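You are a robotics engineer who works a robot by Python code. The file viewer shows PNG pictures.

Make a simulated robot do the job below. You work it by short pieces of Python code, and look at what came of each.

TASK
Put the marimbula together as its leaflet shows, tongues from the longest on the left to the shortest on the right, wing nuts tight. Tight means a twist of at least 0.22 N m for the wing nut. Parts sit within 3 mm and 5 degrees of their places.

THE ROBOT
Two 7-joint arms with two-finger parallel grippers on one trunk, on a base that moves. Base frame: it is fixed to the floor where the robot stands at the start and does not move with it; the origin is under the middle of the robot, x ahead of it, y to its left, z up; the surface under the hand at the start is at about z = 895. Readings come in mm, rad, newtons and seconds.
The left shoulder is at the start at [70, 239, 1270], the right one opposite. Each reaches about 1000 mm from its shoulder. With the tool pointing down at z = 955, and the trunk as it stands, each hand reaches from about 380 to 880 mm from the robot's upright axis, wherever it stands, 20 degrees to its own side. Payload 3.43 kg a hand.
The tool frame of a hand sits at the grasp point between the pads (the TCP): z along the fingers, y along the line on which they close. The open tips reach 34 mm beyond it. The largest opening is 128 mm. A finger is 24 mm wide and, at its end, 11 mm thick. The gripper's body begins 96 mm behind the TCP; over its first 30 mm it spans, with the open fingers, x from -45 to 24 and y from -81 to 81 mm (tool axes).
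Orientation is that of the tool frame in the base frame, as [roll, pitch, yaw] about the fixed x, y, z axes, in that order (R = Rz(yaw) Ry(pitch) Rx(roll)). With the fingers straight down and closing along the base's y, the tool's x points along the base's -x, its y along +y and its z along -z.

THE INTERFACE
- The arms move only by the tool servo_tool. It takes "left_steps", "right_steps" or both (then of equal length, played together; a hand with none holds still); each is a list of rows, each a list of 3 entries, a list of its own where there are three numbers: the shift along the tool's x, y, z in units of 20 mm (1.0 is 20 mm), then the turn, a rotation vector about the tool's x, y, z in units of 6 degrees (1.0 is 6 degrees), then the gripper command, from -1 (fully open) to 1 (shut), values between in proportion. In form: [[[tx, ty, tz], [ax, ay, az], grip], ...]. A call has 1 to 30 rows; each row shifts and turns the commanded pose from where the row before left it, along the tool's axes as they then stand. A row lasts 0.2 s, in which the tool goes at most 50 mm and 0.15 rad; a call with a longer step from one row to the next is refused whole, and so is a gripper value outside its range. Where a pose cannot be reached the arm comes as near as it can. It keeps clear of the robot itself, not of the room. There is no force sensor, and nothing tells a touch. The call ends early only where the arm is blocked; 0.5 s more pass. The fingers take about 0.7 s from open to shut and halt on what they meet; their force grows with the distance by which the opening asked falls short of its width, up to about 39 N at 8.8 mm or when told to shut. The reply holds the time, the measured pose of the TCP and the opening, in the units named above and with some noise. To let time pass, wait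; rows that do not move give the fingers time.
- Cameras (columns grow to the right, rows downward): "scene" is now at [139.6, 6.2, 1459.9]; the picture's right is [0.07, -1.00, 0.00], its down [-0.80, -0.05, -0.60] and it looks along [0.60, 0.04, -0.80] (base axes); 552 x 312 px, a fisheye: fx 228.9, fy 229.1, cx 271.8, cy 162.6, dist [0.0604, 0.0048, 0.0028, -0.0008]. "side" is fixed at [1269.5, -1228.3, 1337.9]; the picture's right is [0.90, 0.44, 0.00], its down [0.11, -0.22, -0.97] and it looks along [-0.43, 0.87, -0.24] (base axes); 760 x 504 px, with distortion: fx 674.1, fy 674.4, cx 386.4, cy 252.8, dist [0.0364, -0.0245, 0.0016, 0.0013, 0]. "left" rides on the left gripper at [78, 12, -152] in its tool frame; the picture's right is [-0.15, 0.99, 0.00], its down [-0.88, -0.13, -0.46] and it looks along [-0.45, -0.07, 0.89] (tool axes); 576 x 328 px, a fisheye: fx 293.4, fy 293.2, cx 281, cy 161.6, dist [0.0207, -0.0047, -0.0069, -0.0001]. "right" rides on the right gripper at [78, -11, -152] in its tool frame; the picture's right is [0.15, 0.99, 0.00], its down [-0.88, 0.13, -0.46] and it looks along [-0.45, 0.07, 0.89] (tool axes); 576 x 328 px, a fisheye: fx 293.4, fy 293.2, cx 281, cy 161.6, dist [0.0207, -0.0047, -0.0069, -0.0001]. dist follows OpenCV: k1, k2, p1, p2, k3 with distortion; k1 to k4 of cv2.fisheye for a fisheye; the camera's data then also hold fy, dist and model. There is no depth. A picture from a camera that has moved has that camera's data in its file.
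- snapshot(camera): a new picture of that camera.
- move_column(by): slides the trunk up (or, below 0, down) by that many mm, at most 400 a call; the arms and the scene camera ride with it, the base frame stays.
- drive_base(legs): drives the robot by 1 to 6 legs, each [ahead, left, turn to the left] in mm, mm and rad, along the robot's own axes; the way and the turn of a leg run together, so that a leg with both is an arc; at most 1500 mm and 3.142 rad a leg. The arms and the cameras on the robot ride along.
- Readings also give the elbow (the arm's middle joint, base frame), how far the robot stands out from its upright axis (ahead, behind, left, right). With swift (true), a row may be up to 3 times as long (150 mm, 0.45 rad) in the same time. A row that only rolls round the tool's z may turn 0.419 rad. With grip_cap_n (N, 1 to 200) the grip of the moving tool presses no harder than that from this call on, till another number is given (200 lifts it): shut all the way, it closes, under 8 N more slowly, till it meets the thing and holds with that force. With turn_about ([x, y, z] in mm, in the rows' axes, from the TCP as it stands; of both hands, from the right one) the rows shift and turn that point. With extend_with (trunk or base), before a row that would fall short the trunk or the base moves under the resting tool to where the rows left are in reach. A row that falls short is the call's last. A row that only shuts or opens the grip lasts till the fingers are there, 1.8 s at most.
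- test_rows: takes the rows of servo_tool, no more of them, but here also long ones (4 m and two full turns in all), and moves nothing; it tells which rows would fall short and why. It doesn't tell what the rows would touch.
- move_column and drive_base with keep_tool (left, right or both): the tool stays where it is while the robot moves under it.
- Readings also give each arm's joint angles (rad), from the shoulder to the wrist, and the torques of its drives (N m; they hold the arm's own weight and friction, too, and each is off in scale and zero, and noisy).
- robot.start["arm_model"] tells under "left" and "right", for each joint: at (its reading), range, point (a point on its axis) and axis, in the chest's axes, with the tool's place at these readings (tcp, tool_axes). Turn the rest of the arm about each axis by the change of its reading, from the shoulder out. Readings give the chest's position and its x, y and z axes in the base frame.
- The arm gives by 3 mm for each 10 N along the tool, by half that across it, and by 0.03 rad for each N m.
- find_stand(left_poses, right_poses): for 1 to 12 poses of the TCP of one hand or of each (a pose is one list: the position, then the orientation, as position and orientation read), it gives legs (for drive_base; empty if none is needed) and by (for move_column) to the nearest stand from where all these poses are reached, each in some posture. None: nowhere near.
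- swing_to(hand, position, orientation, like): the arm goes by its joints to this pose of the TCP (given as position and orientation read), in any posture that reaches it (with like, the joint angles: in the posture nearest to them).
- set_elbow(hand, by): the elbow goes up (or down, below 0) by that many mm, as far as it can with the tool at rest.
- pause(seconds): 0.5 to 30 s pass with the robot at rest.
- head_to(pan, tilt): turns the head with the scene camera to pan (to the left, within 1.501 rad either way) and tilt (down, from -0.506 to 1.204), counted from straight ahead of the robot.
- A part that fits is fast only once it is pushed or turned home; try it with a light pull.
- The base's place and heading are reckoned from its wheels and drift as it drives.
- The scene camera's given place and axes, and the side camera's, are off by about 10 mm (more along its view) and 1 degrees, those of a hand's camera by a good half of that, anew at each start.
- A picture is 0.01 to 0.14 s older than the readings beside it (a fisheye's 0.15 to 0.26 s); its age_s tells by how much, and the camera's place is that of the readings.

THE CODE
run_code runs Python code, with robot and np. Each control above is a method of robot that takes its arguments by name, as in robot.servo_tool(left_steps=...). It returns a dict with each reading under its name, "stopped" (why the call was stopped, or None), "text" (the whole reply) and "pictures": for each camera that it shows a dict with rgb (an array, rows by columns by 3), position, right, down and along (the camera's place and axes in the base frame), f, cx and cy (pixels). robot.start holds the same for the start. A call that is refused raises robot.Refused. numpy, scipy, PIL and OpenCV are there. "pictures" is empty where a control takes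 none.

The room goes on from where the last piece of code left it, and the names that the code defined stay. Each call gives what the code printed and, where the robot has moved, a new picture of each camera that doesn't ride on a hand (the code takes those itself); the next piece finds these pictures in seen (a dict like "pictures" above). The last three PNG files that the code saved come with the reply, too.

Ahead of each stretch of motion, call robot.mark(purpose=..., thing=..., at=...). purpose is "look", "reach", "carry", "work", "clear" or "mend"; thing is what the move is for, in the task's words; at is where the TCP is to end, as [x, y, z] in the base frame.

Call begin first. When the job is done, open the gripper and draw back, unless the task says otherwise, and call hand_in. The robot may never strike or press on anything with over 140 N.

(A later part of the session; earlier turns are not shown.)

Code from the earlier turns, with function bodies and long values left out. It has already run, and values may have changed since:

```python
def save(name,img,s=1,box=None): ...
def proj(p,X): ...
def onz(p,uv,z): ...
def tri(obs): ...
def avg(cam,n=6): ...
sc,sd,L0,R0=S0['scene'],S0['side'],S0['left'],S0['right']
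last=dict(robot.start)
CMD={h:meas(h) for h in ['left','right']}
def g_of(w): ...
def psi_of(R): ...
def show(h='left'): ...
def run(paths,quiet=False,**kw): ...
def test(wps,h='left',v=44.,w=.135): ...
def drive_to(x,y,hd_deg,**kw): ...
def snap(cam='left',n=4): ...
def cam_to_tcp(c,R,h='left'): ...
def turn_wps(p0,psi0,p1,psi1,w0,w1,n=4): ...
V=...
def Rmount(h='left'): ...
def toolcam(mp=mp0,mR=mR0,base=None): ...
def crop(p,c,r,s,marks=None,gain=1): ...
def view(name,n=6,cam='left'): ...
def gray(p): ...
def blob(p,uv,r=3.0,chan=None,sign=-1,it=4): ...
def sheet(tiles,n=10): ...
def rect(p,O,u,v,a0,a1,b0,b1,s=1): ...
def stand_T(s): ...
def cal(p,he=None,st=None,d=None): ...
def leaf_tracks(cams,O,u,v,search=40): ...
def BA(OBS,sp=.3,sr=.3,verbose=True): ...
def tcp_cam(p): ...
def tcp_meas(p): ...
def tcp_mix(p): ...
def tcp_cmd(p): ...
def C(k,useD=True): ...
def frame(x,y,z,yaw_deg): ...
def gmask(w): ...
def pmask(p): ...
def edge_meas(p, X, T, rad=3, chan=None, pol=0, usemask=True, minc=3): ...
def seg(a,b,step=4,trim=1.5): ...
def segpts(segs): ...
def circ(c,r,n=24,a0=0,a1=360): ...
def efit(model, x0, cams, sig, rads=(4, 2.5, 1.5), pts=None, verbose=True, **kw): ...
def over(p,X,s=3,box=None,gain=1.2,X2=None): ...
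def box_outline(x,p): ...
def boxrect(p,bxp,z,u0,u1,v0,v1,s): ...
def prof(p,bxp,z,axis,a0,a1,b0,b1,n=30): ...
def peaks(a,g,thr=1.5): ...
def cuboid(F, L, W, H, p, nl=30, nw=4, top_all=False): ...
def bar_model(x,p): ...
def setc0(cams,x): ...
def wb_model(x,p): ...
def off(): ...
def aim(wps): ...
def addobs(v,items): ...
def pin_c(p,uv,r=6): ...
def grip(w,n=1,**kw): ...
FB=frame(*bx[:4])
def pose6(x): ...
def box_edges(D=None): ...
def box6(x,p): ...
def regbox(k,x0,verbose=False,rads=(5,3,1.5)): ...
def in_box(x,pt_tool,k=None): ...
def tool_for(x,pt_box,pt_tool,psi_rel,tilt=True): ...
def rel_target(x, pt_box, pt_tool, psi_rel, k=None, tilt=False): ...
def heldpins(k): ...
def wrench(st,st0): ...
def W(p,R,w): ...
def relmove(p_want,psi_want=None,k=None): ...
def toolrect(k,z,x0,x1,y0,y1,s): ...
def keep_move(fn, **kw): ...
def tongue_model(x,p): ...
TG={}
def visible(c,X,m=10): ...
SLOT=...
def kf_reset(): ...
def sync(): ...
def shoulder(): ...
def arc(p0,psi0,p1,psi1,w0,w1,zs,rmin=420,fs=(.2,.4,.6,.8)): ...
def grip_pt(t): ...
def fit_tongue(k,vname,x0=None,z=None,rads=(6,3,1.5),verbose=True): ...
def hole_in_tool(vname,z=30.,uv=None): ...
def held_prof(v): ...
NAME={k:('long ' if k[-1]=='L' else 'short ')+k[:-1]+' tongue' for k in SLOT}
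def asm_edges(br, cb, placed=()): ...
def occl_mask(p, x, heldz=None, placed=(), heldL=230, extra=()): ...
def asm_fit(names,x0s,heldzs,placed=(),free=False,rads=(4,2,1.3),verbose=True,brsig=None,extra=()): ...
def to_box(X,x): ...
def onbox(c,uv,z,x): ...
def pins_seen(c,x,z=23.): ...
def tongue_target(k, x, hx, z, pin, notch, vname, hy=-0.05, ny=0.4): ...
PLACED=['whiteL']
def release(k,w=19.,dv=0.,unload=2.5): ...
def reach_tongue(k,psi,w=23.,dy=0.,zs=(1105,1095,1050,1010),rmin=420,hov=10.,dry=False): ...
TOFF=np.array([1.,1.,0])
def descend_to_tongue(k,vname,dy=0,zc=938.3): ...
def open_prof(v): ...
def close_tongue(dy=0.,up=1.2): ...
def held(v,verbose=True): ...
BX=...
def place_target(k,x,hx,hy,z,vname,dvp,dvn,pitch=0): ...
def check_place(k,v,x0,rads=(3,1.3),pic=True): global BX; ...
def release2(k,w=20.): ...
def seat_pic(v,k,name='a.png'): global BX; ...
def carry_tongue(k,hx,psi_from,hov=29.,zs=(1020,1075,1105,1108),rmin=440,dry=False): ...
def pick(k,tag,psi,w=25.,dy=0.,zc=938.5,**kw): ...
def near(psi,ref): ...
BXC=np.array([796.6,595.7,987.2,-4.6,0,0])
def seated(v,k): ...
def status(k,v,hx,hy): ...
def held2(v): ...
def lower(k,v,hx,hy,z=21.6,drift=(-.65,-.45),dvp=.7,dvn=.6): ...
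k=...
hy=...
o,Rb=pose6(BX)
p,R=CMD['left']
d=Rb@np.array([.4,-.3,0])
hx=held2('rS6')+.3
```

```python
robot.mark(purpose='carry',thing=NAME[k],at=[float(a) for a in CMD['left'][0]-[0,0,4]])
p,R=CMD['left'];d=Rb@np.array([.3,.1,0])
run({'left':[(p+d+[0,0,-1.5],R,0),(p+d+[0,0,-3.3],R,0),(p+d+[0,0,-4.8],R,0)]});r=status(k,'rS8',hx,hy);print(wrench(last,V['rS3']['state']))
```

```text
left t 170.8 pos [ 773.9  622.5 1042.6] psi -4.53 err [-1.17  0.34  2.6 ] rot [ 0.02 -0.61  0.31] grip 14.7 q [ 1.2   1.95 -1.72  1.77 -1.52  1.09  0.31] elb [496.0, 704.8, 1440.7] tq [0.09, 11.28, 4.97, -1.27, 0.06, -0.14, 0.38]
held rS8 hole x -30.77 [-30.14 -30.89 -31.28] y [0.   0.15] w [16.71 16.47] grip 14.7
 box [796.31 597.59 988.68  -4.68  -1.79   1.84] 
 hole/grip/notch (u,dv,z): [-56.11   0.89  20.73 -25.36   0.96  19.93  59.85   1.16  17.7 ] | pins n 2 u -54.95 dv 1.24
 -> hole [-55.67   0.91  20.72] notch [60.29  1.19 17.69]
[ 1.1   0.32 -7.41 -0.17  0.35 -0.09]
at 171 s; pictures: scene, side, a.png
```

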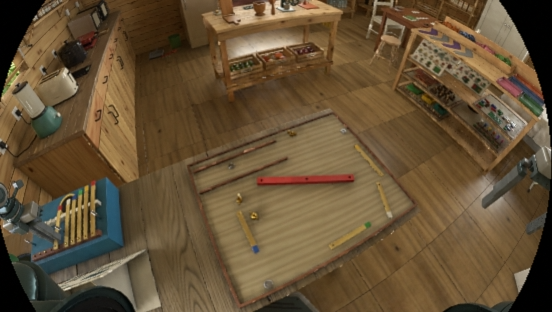

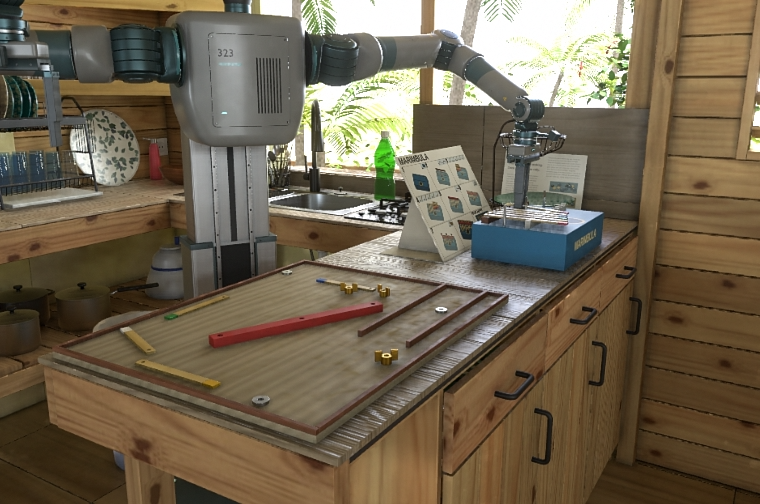

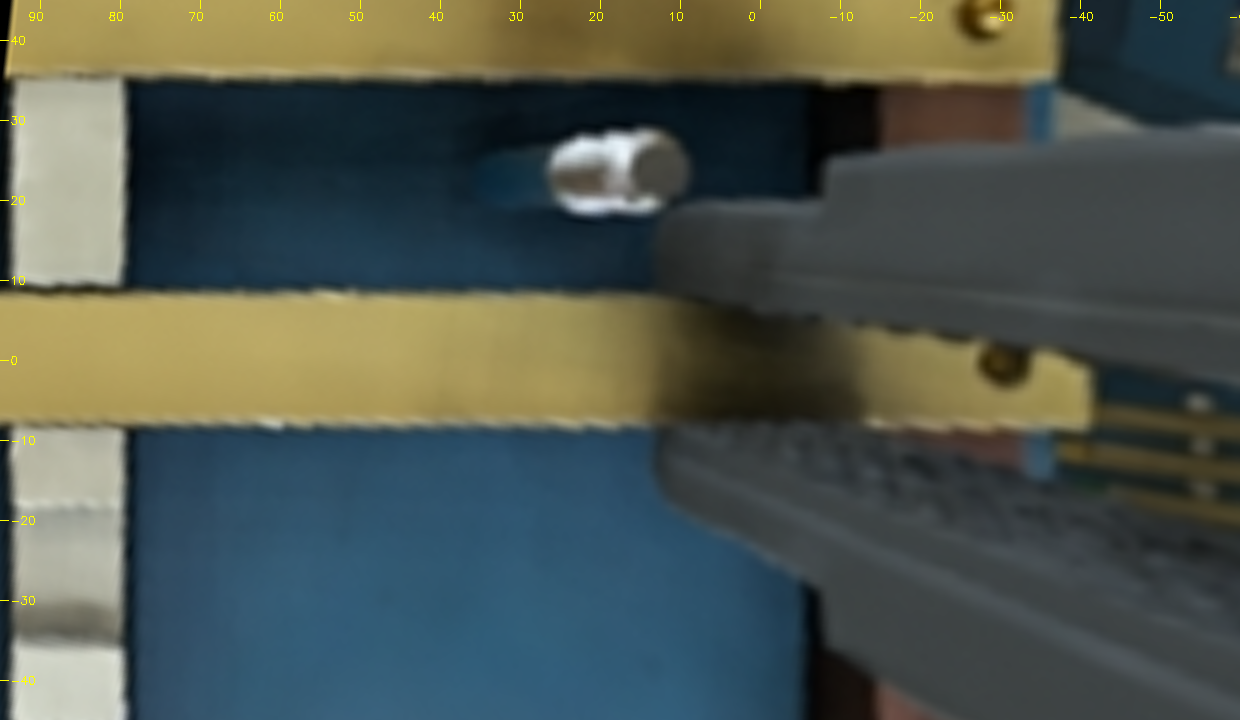

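```python
p,R=CMD['left'];robot.mark(purpose='clear',thing=NAME[k],at=[float(a) for a in p+[0,0,50]])
run({'left':[(p+[0,0,1.5],R,20),(p+[0,0,2],R,20),(p+[0,0,2],R,20)]});PLACED.append(k)
seat_pic('rS9',k,'b.png');print(seated('rS9',k))
```

```text
left t 171.7 pos [ 774.1  622.8 1042. ] psi -4.64 err [-0.97  0.64  0.  ] rot [-0.23 -0.02  0.21] grip 19.6 q [ 1.2   1.95 -1.72  1.76 -1.51  1.1   0.3 ] elb [496.0, 704.8, 1440.7] tq [-0.37, 11.86, 6.33, -1.34, 0.18, 0.1, 0.36]
 end/hole [(-65.25, 58.5), (-59.5, -12.3), (-56.25, -34.9), (-52.0, 49.2)] 
 sides at notch [(14.0, -137.2), (15.25, 99.1), (31.25, -30.4), (32.25, 72.1)] 
 sides mid [(15.0, 62.8), (30.25, 17.6), (31.5, -66.9)]
 hole front edge at -52.0 49.292869473274834
True
at 172 s; pictures: scene, side, b.png
```

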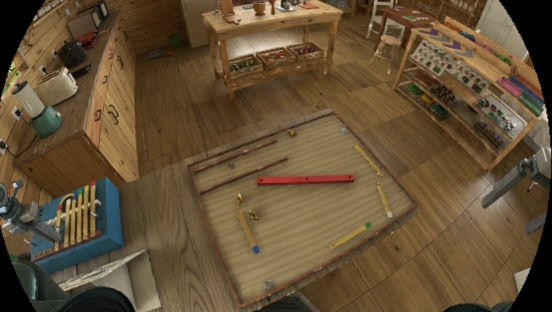

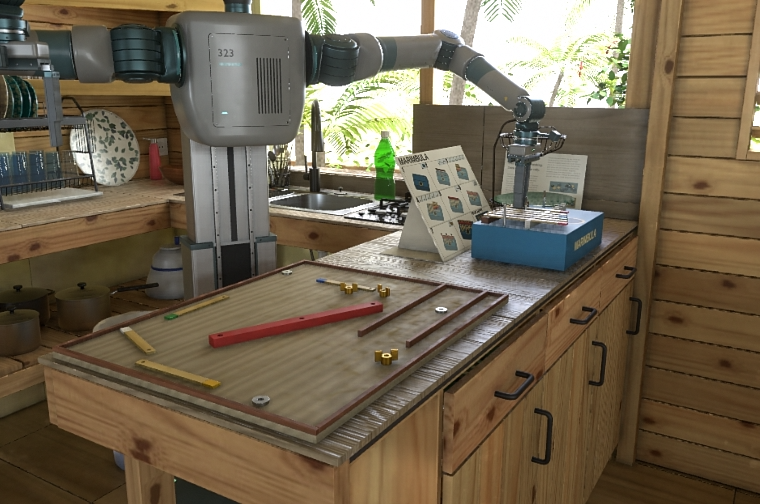

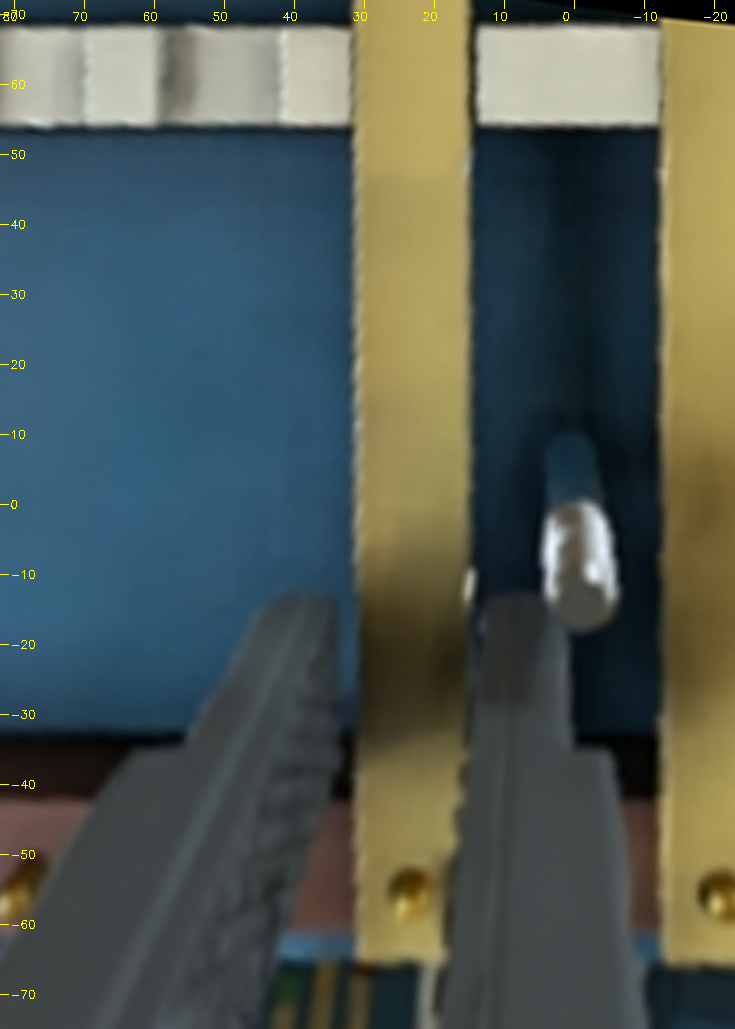

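```python
PINU=-55.3;VB=1.0
c=C('wL0');TG['greenS']=fit_tongue('greenS','wL0');print(peaks(*prof(c,TG['greenS'],8,1,-50,-12,20,45),3))
k='greenS';hx=pick(k,'gS',TG[k][3],w=24,zs=(1105,1095,1055,1015),rmin=440)
if hx and carry_tongue(k,held2('gS2'),psi_of(CMD['left'][1])):
    _,hy,r=check_place(k,'gS3',BXC,(6,3,1.3));hx=held2('gS3');print(hx,in_box(BX,[hx,0,34])-[0,SLOT[k],0])
```

```text
greenS hole [ 378.63 -181.37  910.3 ] fit [ 378.53 -181.28  -94.44   15.84]
[(-48.75, -5.7), (-41.5, -3.6), (-38.5, 18.1), (-36.25, -3.4), (-34.0, -3.6), (-32.25, 4.7), (-31.0, -25.7), (-29.5, 21.4), (-26.75, 8.6)]
28 every row is in reach
left t 178.7 pos [ 379.7 -209.9  951.8] psi -94.19 err [ 2.42 -0.71  1.5 ] rot [-0.07 -0.14  0.25] grip 24.8 q [ 1.1  -0.12 -1.72  1.75 -2.05  1.57  0.85] elb [629.0, 18.8, 1203.5] tq [20.27, -5.84, 7.58, 2.04, 0.07, -0.04, 0.42]
greenS hole [ 379.21 -180.21  910.3 ] fit [ 379.16 -180.29  -94.23   15.77]
left t 179.6 pos [ 377.7 -209.9  941. ] psi -94.19 err [ 2.64 -1.17  2.5 ] rot [-0.06 -0.14  0.25] grip 24.9 q [ 1.09 -0.12 -1.74  1.74 -2.06  1.55  0.85] elb [627.4, 20.8, 1199.7] tq [18.07, -5.09, 5.39, 1.43, 0.03, -0.51, 0.31]
 sides [(-5.75, 29.2), (9.75, -46.5)]
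[-1.15 -0.35 -7.39 -0.23  0.06 -0.11]
left t 180.3 pos [ 377.6 -208.9  941. ] psi -94.31 err [ 2.54 -0.17  1.3 ] rot [0.02 0.1  0.14] grip 14.8 q [ 1.09 -0.12 -1.74  1.73 -2.06  1.55  0.85] elb [627.5, 23.6, 1198.5] tq [18.49, -5.66, 5.28, 1.85, -0.01, 0.0, 0.43]
held gS2 hole x -27.43 [-26.99 -27.45 -27.85] y [0.16 0.32] w [15.97 15.88] grip 14.8
held gS2 hole x -27.43 [-26.99 -27.45 -27.85] y [0.16 0.32] w [15.97 15.88] grip 14.8
29 every row is in reach
left t 188.6 pos [ 775.3  676.9 1048.5] psi -4.70 err [-0.83  0.3  -0.63] rot [ 0.03 -0.03 -0.1 ] grip 14.8 q [ 1.2   1.97 -1.74  1.64 -1.45  1.1   0.13] elb [487.2, 710.9, 1446.4] tq [-1.53, 12.8, 6.55, -1.39, -0.04, -0.07, 0.33]
held gS3 hole x -27.29 [-26.9  -27.42 -27.56] y [0.22 0.29] w [16.65 16.5 ] grip 14.8
 box [795.5  596.3  987.47  -4.73  -1.06   3.78] 
 hole/grip/notch (u,dv,z): [-55.44   0.51  27.97 -28.17   0.47  27.03  60.49   0.44  24.  ] | pins n 0 
held gS3 hole x -27.29 [-26.9  -27.42 -27.56] y [0.22 0.29] w [16.65 16.5 ] grip 14.8
-27.125 [-55.28   0.64  27.96]
at 189 s; pictures: scene, side, c.png, a.png
```

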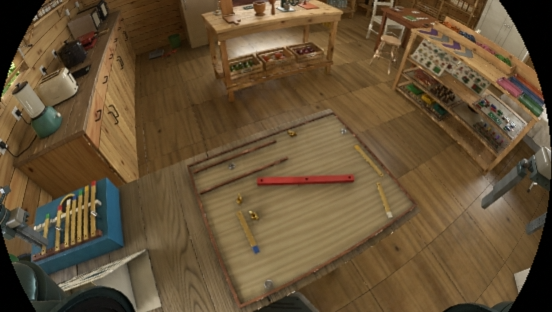

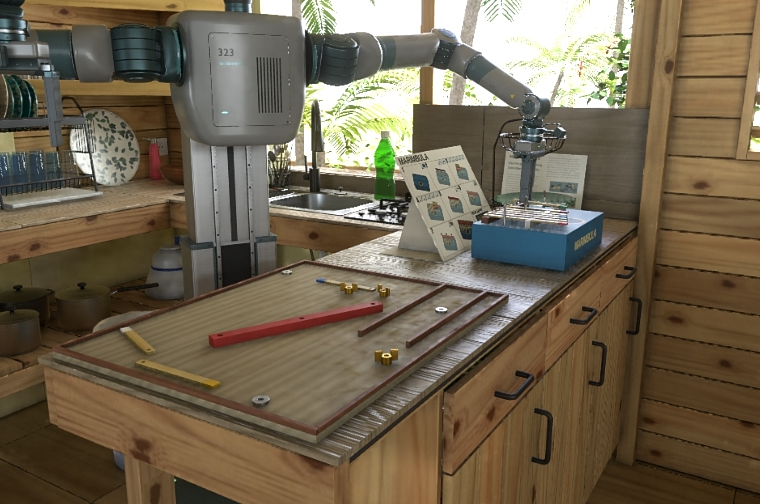

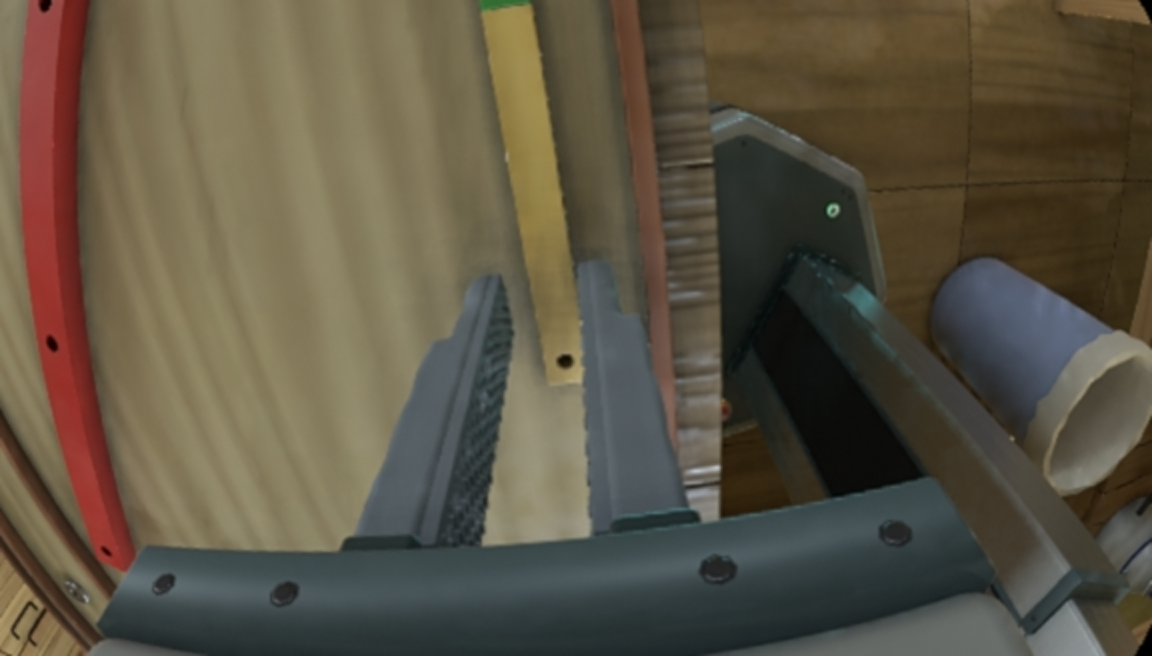

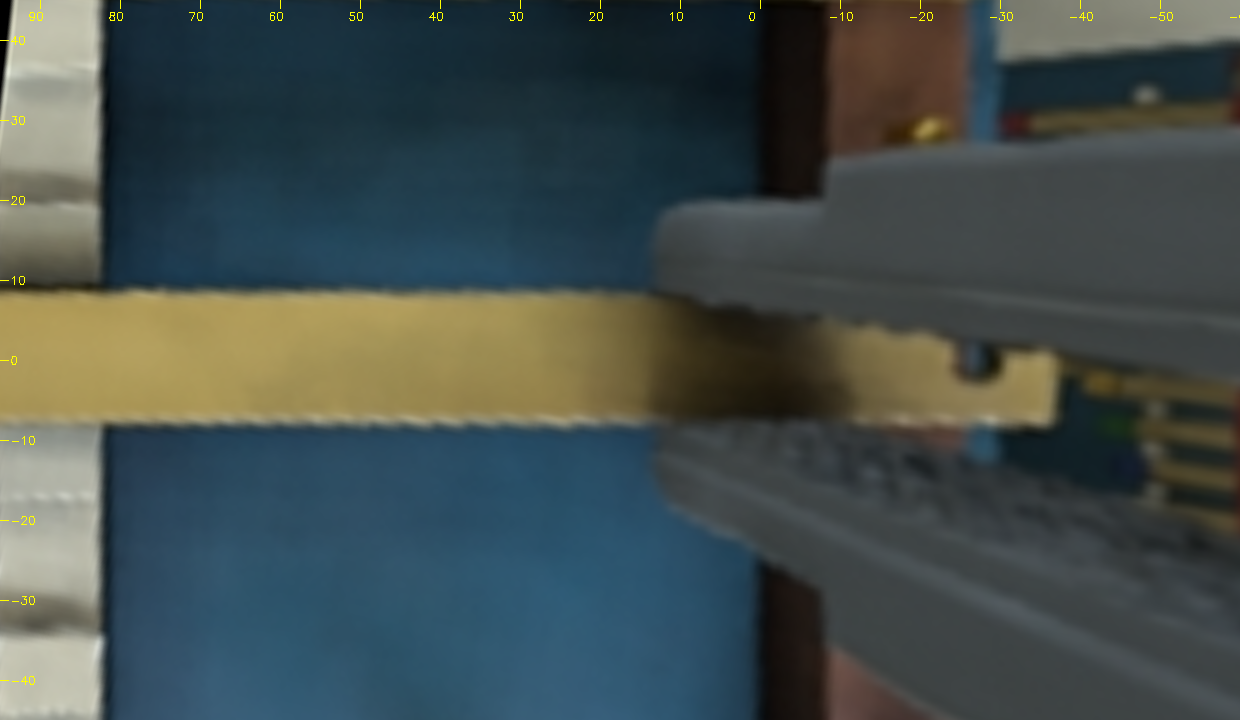

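```python
lower(k,'gS3',hx,hy,z=20.8,drift=(-.3,-.45),dvp=1.1,dvn=.7);r=status(k,'gS4',hx,hy);print(wrench(last,V['gS3']['state']))
```

```text
left t 189.6 pos [ 776.2  677.1 1042. ] psi -4.76 err [-0.18 -0.46  0.08] rot [ 0.03 -0.02 -0.02] grip 14.8 q [ 1.2   1.96 -1.75  1.63 -1.44  1.08  0.13] elb [488.3, 707.9, 1443.2] tq [-1.09, 12.66, 5.61, -1.71, -0.04, -0.06, 0.28]
held gS4 hole x -27.35 [-27.05 -27.4  -27.59] y [0.21 0.27] w [16.67 16.46] grip 14.8
 box [796.48 597.11 985.67  -4.77  -0.51   2.07] 
 hole/grip/notch (u,dv,z): [-55.53  -0.1   23.32 -28.2   -0.14  22.34  60.39  -0.18  19.15] | pins n 0 
 -> hole [-55.31  -0.1   23.31] notch [60.61 -0.2  19.15]
[ 0.34  1.18 -2.51 -0.29  0.1  -0.03]
at 190 s; pictures: scene, side, a.png
```

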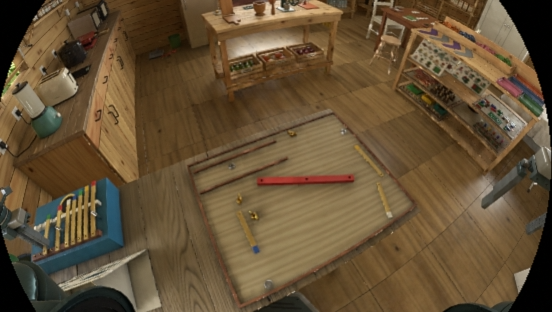

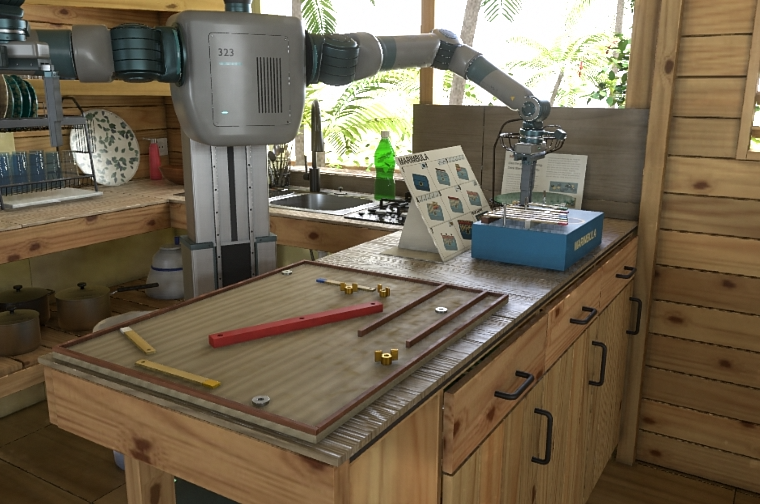

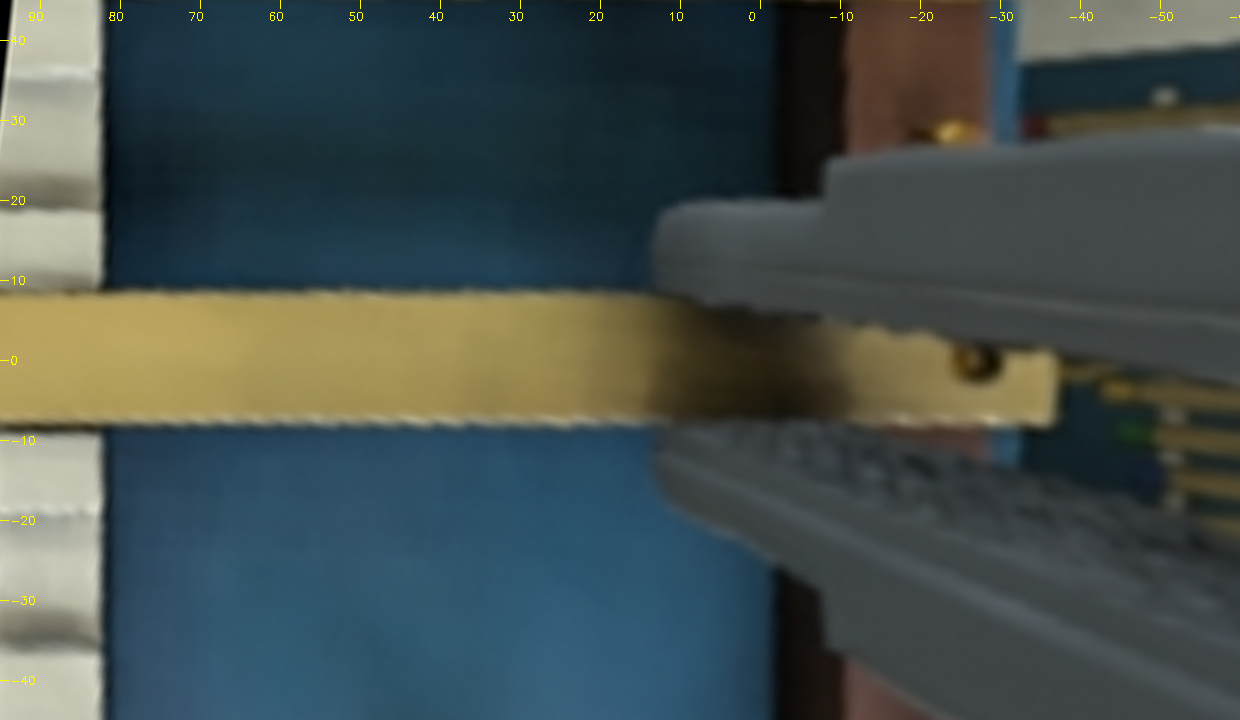

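```python
p,R=CMD['left'];o,Rb=pose6(BX);d=Rb@np.array([0,1.1,0])
run({'left':[(p+d+[0,0,-.3],R,0),(p+d+[0,0,-1.8],R,0)]});r=status(k,'gS5',hx,hy);f=wrench(last,V['gS3']['state']);print(f)
if r[0,2]<22.6 and f[2]>-7:
    release2(k);seat_pic('gS6',k,'b.png');print(seated('gS6',k))
```

```text
left t 190.2 pos [ 776.3  679.2 1040.3] psi -4.87 err [-0.17  0.55  0.18] rot [-0.   -0.42 -0.14] grip 14.8 q [ 1.2   1.97 -1.76  1.63 -1.44  1.07  0.13] elb [485.5, 707.0, 1445.4] tq [-1.47, 13.2, 4.75, -1.77, -0.06, 0.54, 0.38]
held gS5 hole x -29.73 [-29.88 -30.78 -28.52] y [0.22 0.27] w [16.67 16.47] grip 14.8
 box [796.74 598.77 985.35  -4.85  -0.29  -1.11] 
 hole/grip/notch (u,dv,z): [-57.92   0.32  21.97 -28.21   0.26  21.02  58.02   0.16  18.25] | pins n 0 
 -> hole [-55.32   0.31  21.89] notch [60.62  0.15 18.16]
[-1.34  1.48 -2.29 -0.17  0.27  0.06]
left t 191.0 pos [ 775.6  677.7 1039.7] psi -4.87 err [-0.87 -0.95 -0.42] rot [-0.09  0.04 -0.13] grip 19.8 q [ 1.2   1.96 -1.76  1.62 -1.44  1.08  0.12] elb [492.5, 707.3, 1447.7] tq [-1.66, 13.18, 6.18, -1.97, 0.08, -0.12, 0.35]
 end/hole [(-66.0, 45.9), (-60.5, 29.9), (-59.0, -10.5), (-56.75, -63.0), (-53.0, 38.3)] 
 sides at notch [(69.5, -115.7), (70.5, 70.5), (86.5, -84.0), (87.75, 123.6)] 
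 sides mid [(70.0, 72.8), (85.5, 15.2), (86.75, -68.6)]
 hole front edge at -53.0 37.8238392265345
True
at 191 s; pictures: scene, side, a.png, b.png
```

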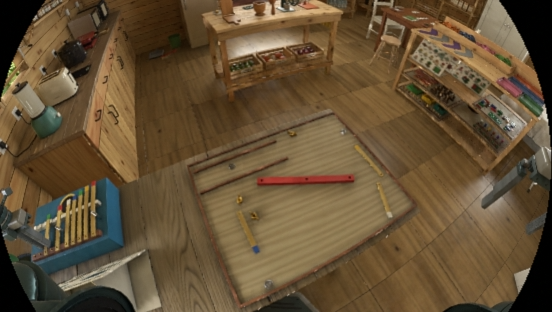

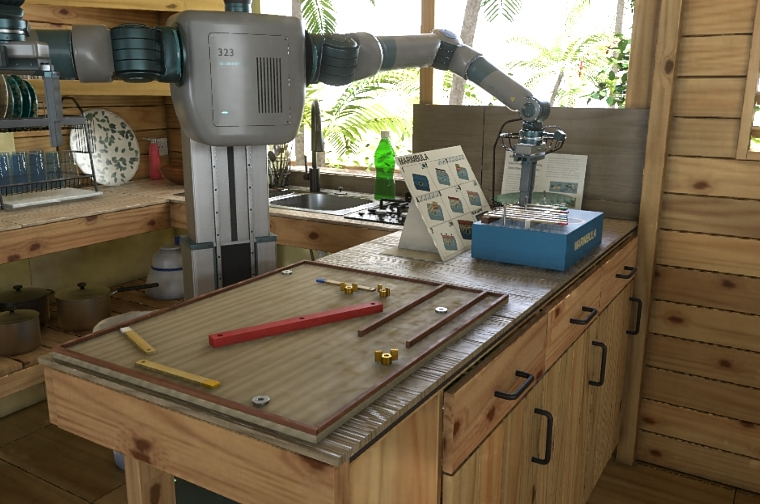

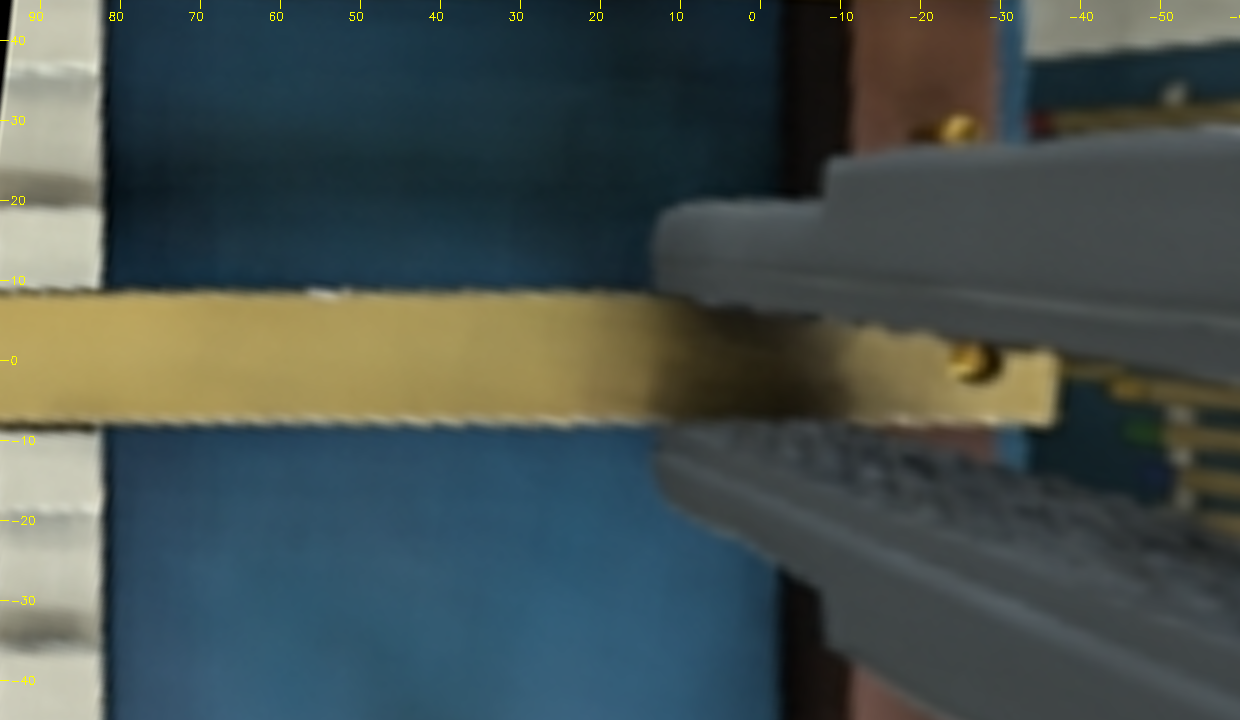

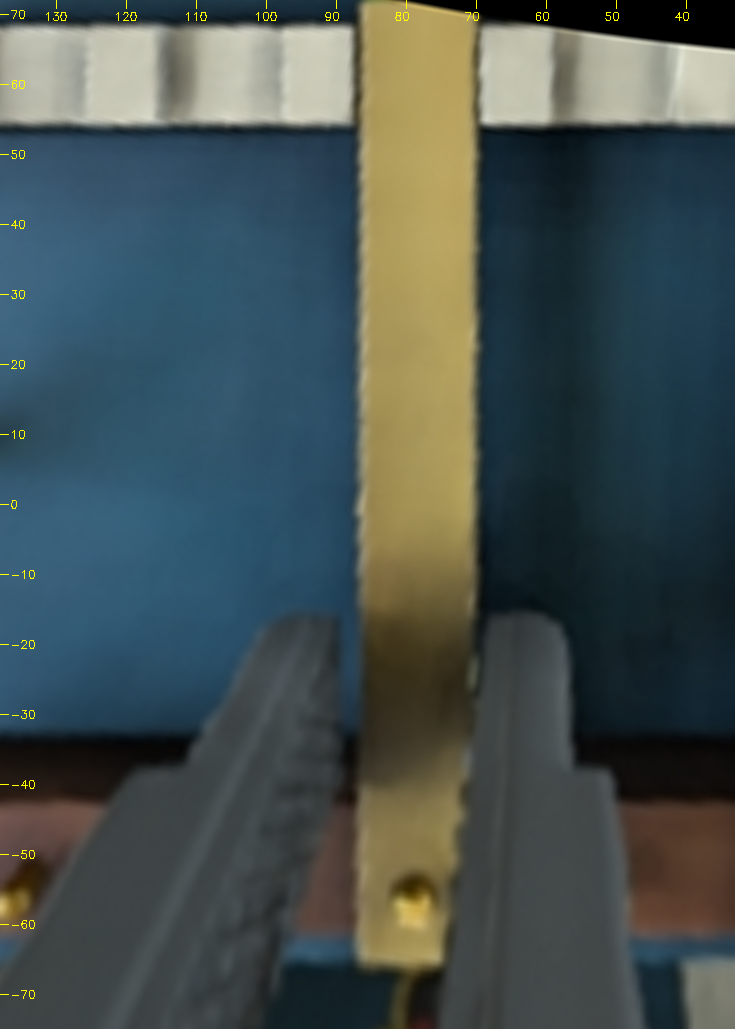

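```python
save('a.png',np.vstack([crop(V['gS6'],(100,200),(100,125),3,None,1.8),crop(V['leaf'],(100,164),(100,164),3,None,1.8)]))
save('b.png',crop(avg('side',3),(535,170),(55,60),9,None,1.2))
save('c.png',crop(V['s0'],(520,110),(56,110),5,None,1.8))
```

```text
at 191 s; pictures: a.png, b.png, c.png
```

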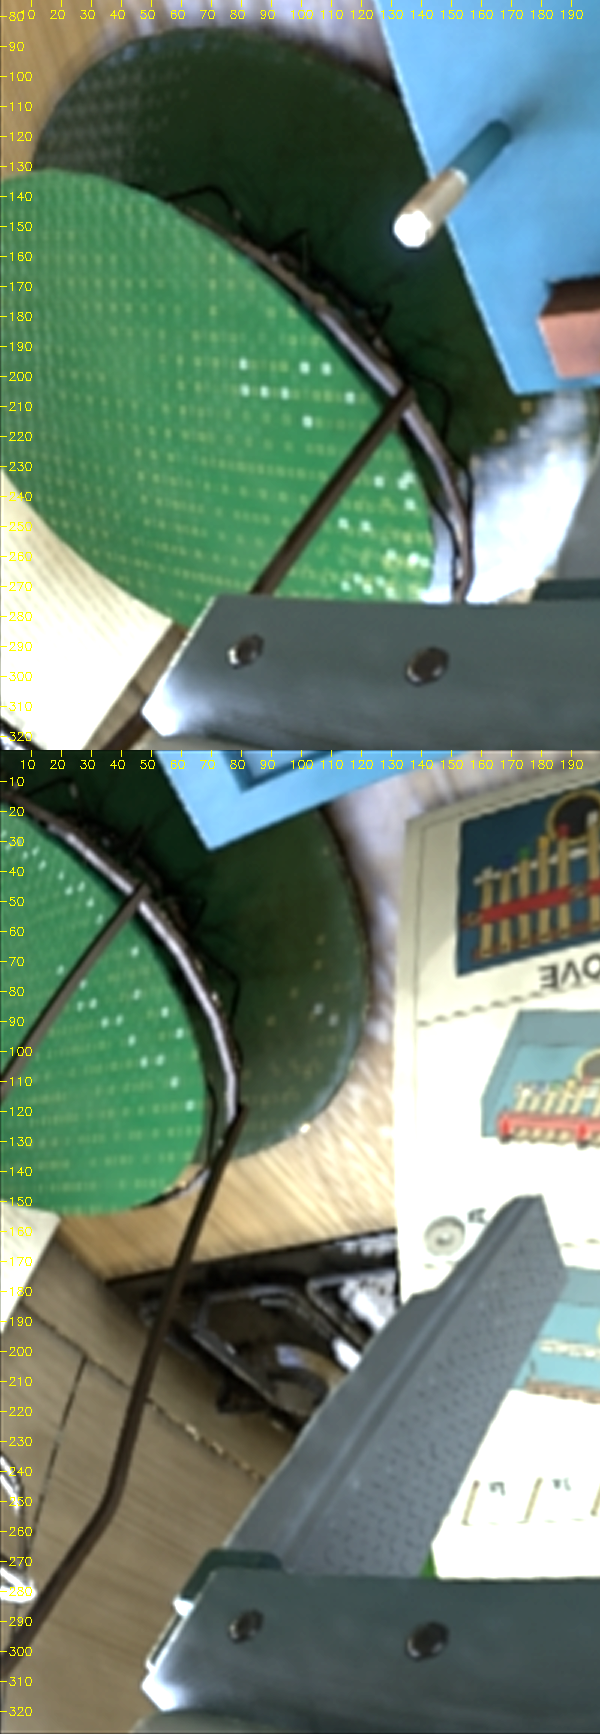

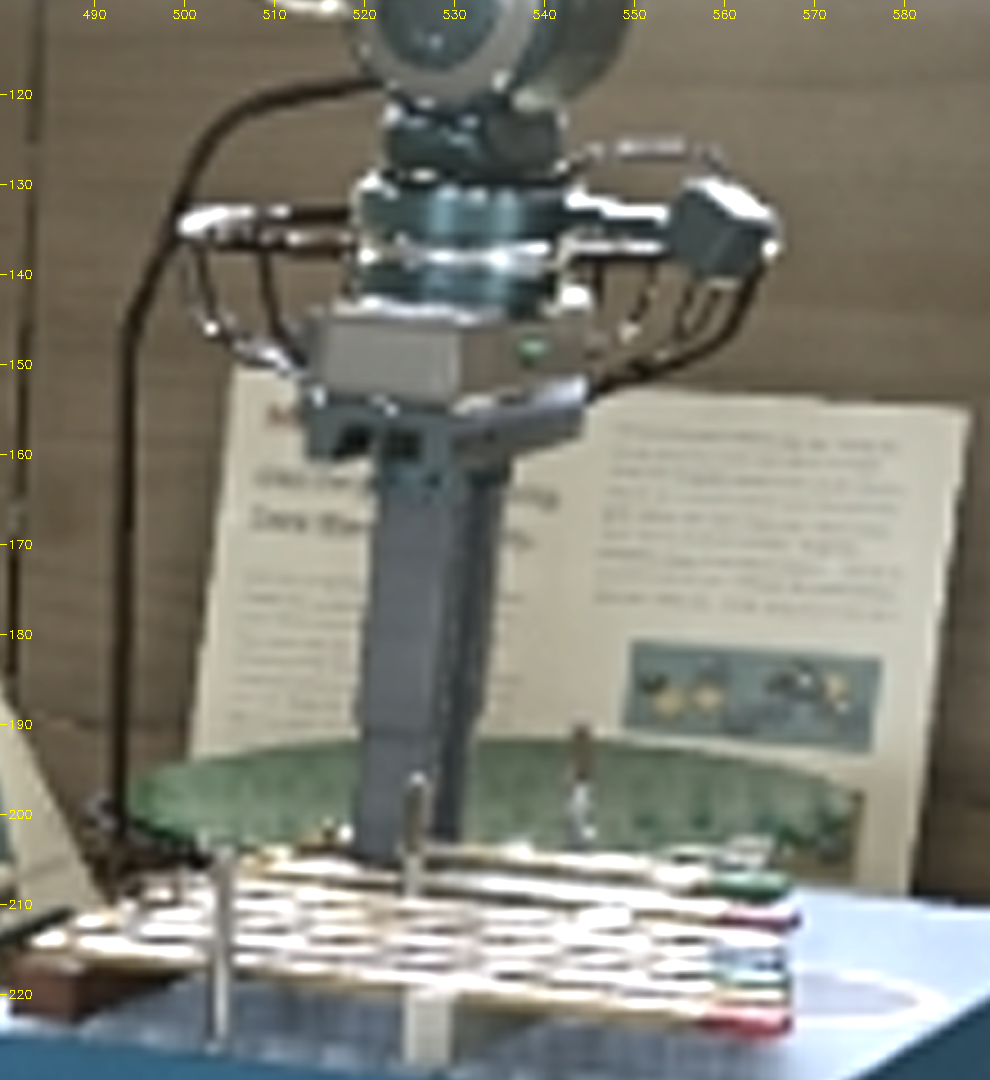

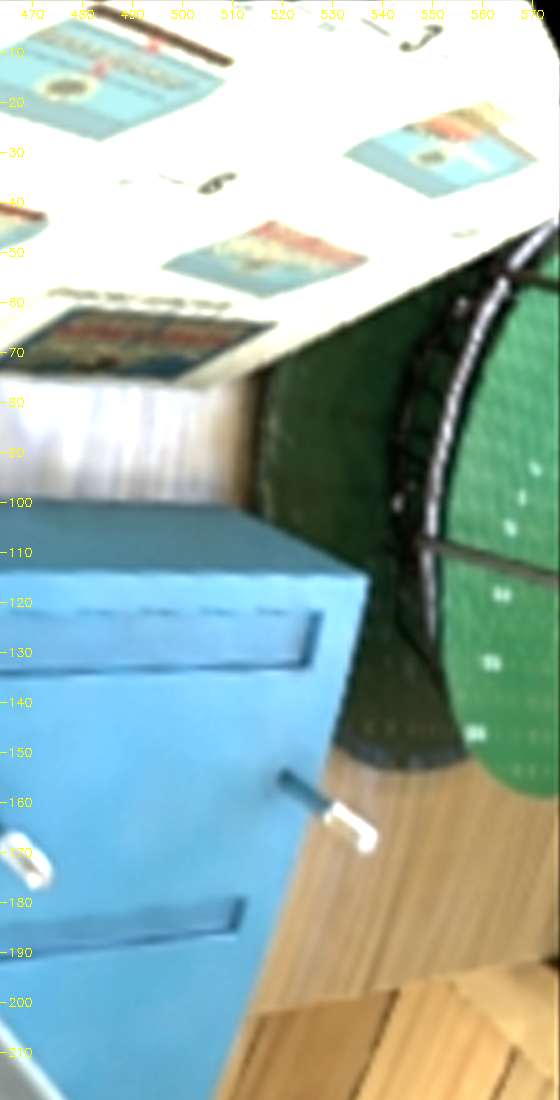

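```python
print('rod1 foot',tri([(C('gS6'),(136,205)),(C('leaf'),(49,44)),(C('s0'),(548,108))]))
print('rod2 foot',tri([(C('leaf'),(80,118)),(C('s0'),(564,53))]))
# rods as vertical lines: check higher points
X1=tri([(C('gS6'),(136,205)),(C('leaf'),(49,44)),(C('s0'),(548,108))])[0]
for z in [1000,1050,1100,1150]: print(z,proj(C('gS6'),[X1[0],X1[1],z]),proj(C('leaf'),[X1[0],X1[1],z]),proj(sd,[X1[0],X1[1],z]))
print('side check stud3',proj(sd,FB([.7,156,54.4])),'stud1',proj(sd,FB([.7,-156,54.4])))
print('basket left rim',tri([(C('leaf'),(7,280)),(sd,(500,135))]))
for v,uv in [('gS0',[(490,150),(545,205)]),('wL0',[(497,135),(555,175)])]:
    print(v,onz(C(v),uv[0],0),onz(C(v),uv[1],450))
print(tri([(C('gS0'),(545,205)),(C('wL0'),(562,180))]))
```

```text
rod1 foot (array([725.74, 837.36, 965.82]), [array([-0.6,  1. ]), array([-0.9,  0.6]), array([-1. , -0.1])])
rod2 foot (array([613.84, 878.19, 964.02]), [array([-0.8,  1.1]), array([-0.8, -0. ])])
1000 [[122.33 227.55]] [[32.92 62.94]] [[523.15 195.78]]
1050 [[100.38 265.94]] [[ 8.6  95.95]] [[523.96 179.84]]
1100 [[ 75.78 313.48]] [[-17.17 137.68]] [[524.78 163.71]]
1150 [[ 51.12 369.17]] [[-41.9  188.98]] [[525.61 147.38]]
side check stud3 [[543.64 187.41]] stud1 [[504.83 202.9 ]]
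basket left rim (array([ 624.15,  898.24, 1183.92]), [array([ 0.2, -3.2]), array([-0.1, -1.1])])
gS0 [-531.15  411.15    0.  ] [-515.55  430.84  450.  ]
wL0 [-550.98  425.37    0.  ] [-522.62  393.36  450.  ]
(array([-228.85,  193.3 ,  680.26]), [array([3.4, 3.3]), array([-3.5, -3.2])])
at 191 s; pictures: none, as the robot has not moved
```

```python
k='blueS';TG[k]=fit_tongue(k,'bL0');TG[k][:2]-=TOFF[:2]
hx=pick(k,'bS',TG[k][3]-360,w=23,dy=.7,zs=(1105,1098,1060,1015),rmin=410)
if hx and carry_tongue(k,held2('bS2'),psi_of(CMD['left'][1])-360,zs=(1030,1085,1108,1108),rmin=400):
    _,hy,r=check_place(k,'bS3',BXC,(6,3,1.3));hx=held2('bS3');print(hx,in_box(BX,[hx,0,34])-[0,SLOT[k],0])
```

```text
blueS hole [621.1   11.56 910.3 ] fit [621.12  10.47 175.58  14.74]
28 every row is in reach
left t 198.1 pos [591.7  10.3 949.7] psi 175.96 err [-0.56 -3.1  -0.6 ] rot [ 0.08 -0.12  0.37] grip 23.8 q [ 1.1   0.62 -1.68  2.18 -2.11  1.49 -1.02] elb [762.3, 299.4, 1231.6] tq [19.97, 3.67, 5.71, 3.66, -0.08, -0.17, 0.35]
blueS hole [620.73  12.1  910.3 ] fit [620.71  11.92 175.76  16.24]
left t 199.2 pos [592.7  16.7 939.8] psi 175.38 err [ 0.27 -0.87  1.3 ] rot [-0.05 -0.1  -0.02] grip 23.5 q [ 1.09  0.64 -1.68  2.17 -2.13  1.48 -1.04] elb [759.9, 305.7, 1228.4] tq [17.04, 3.6, 4.08, 1.5, 0.04, -0.46, 0.34]
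 sides [(-11.25, 52.8), (3.75, 15.3), (5.25, -33.5)]
[ 1.34 -2.49 -8.79  0.4   0.55  0.  ]
left t 199.9 pos [592.8  16.5 940. ] psi 175.38 err [ 0.4  -0.72  0.3 ] rot [ 0.02 -0.11 -0.02] grip 14.9 q [ 1.09  0.64 -1.68  2.18 -2.13  1.48 -1.04] elb [759.9, 305.7, 1228.4] tq [18.82, 2.41, 4.36, 2.94, 0.01, -0.13, 0.45]
held bS2 hole x -27.42 [-27.15 -27.47 -27.63] y [0.2  0.07] w [16.43 16.29] grip 14.9
held bS2 hole x -27.42 [-27.15 -27.47 -27.63] y [0.2  0.07] w [16.43 16.29] grip 14.9
29 every row is in reach
left t 208.4 pos [ 776.2  704.1 1047.6] psi -4.58 err [-2.3  -0.4  -1.53] rot [-0.26 -0.    0.03] grip 14.9 q [ 1.22  1.98 -1.75  1.56 -1.41  1.11  0.04] elb [483.0, 706.5, 1440.8] tq [-1.91, 10.98, 7.51, -1.95, -0.03, -0.12, 0.32]
held bS3 hole x -27.30 [-26.8  -27.39 -27.72] y [0.2  0.12] w [16.6  16.46] grip 14.9
 box [795.74 597.31 986.42  -4.62  -1.32   3.66] 
 hole/grip/notch (u,dv,z): [-56.75  -1.42  28.17 -29.47  -1.43  27.24  59.18  -1.42  24.19] | pins n 1 u -54.87 dv 0.80
held bS3 hole x -27.30 [-26.8  -27.39 -27.72] y [0.2  0.12] w [16.6  16.46] grip 14.9
-27.125 [-56.58  -1.34  28.17]
at 208 s; pictures: scene, side, c.png, a.png
```

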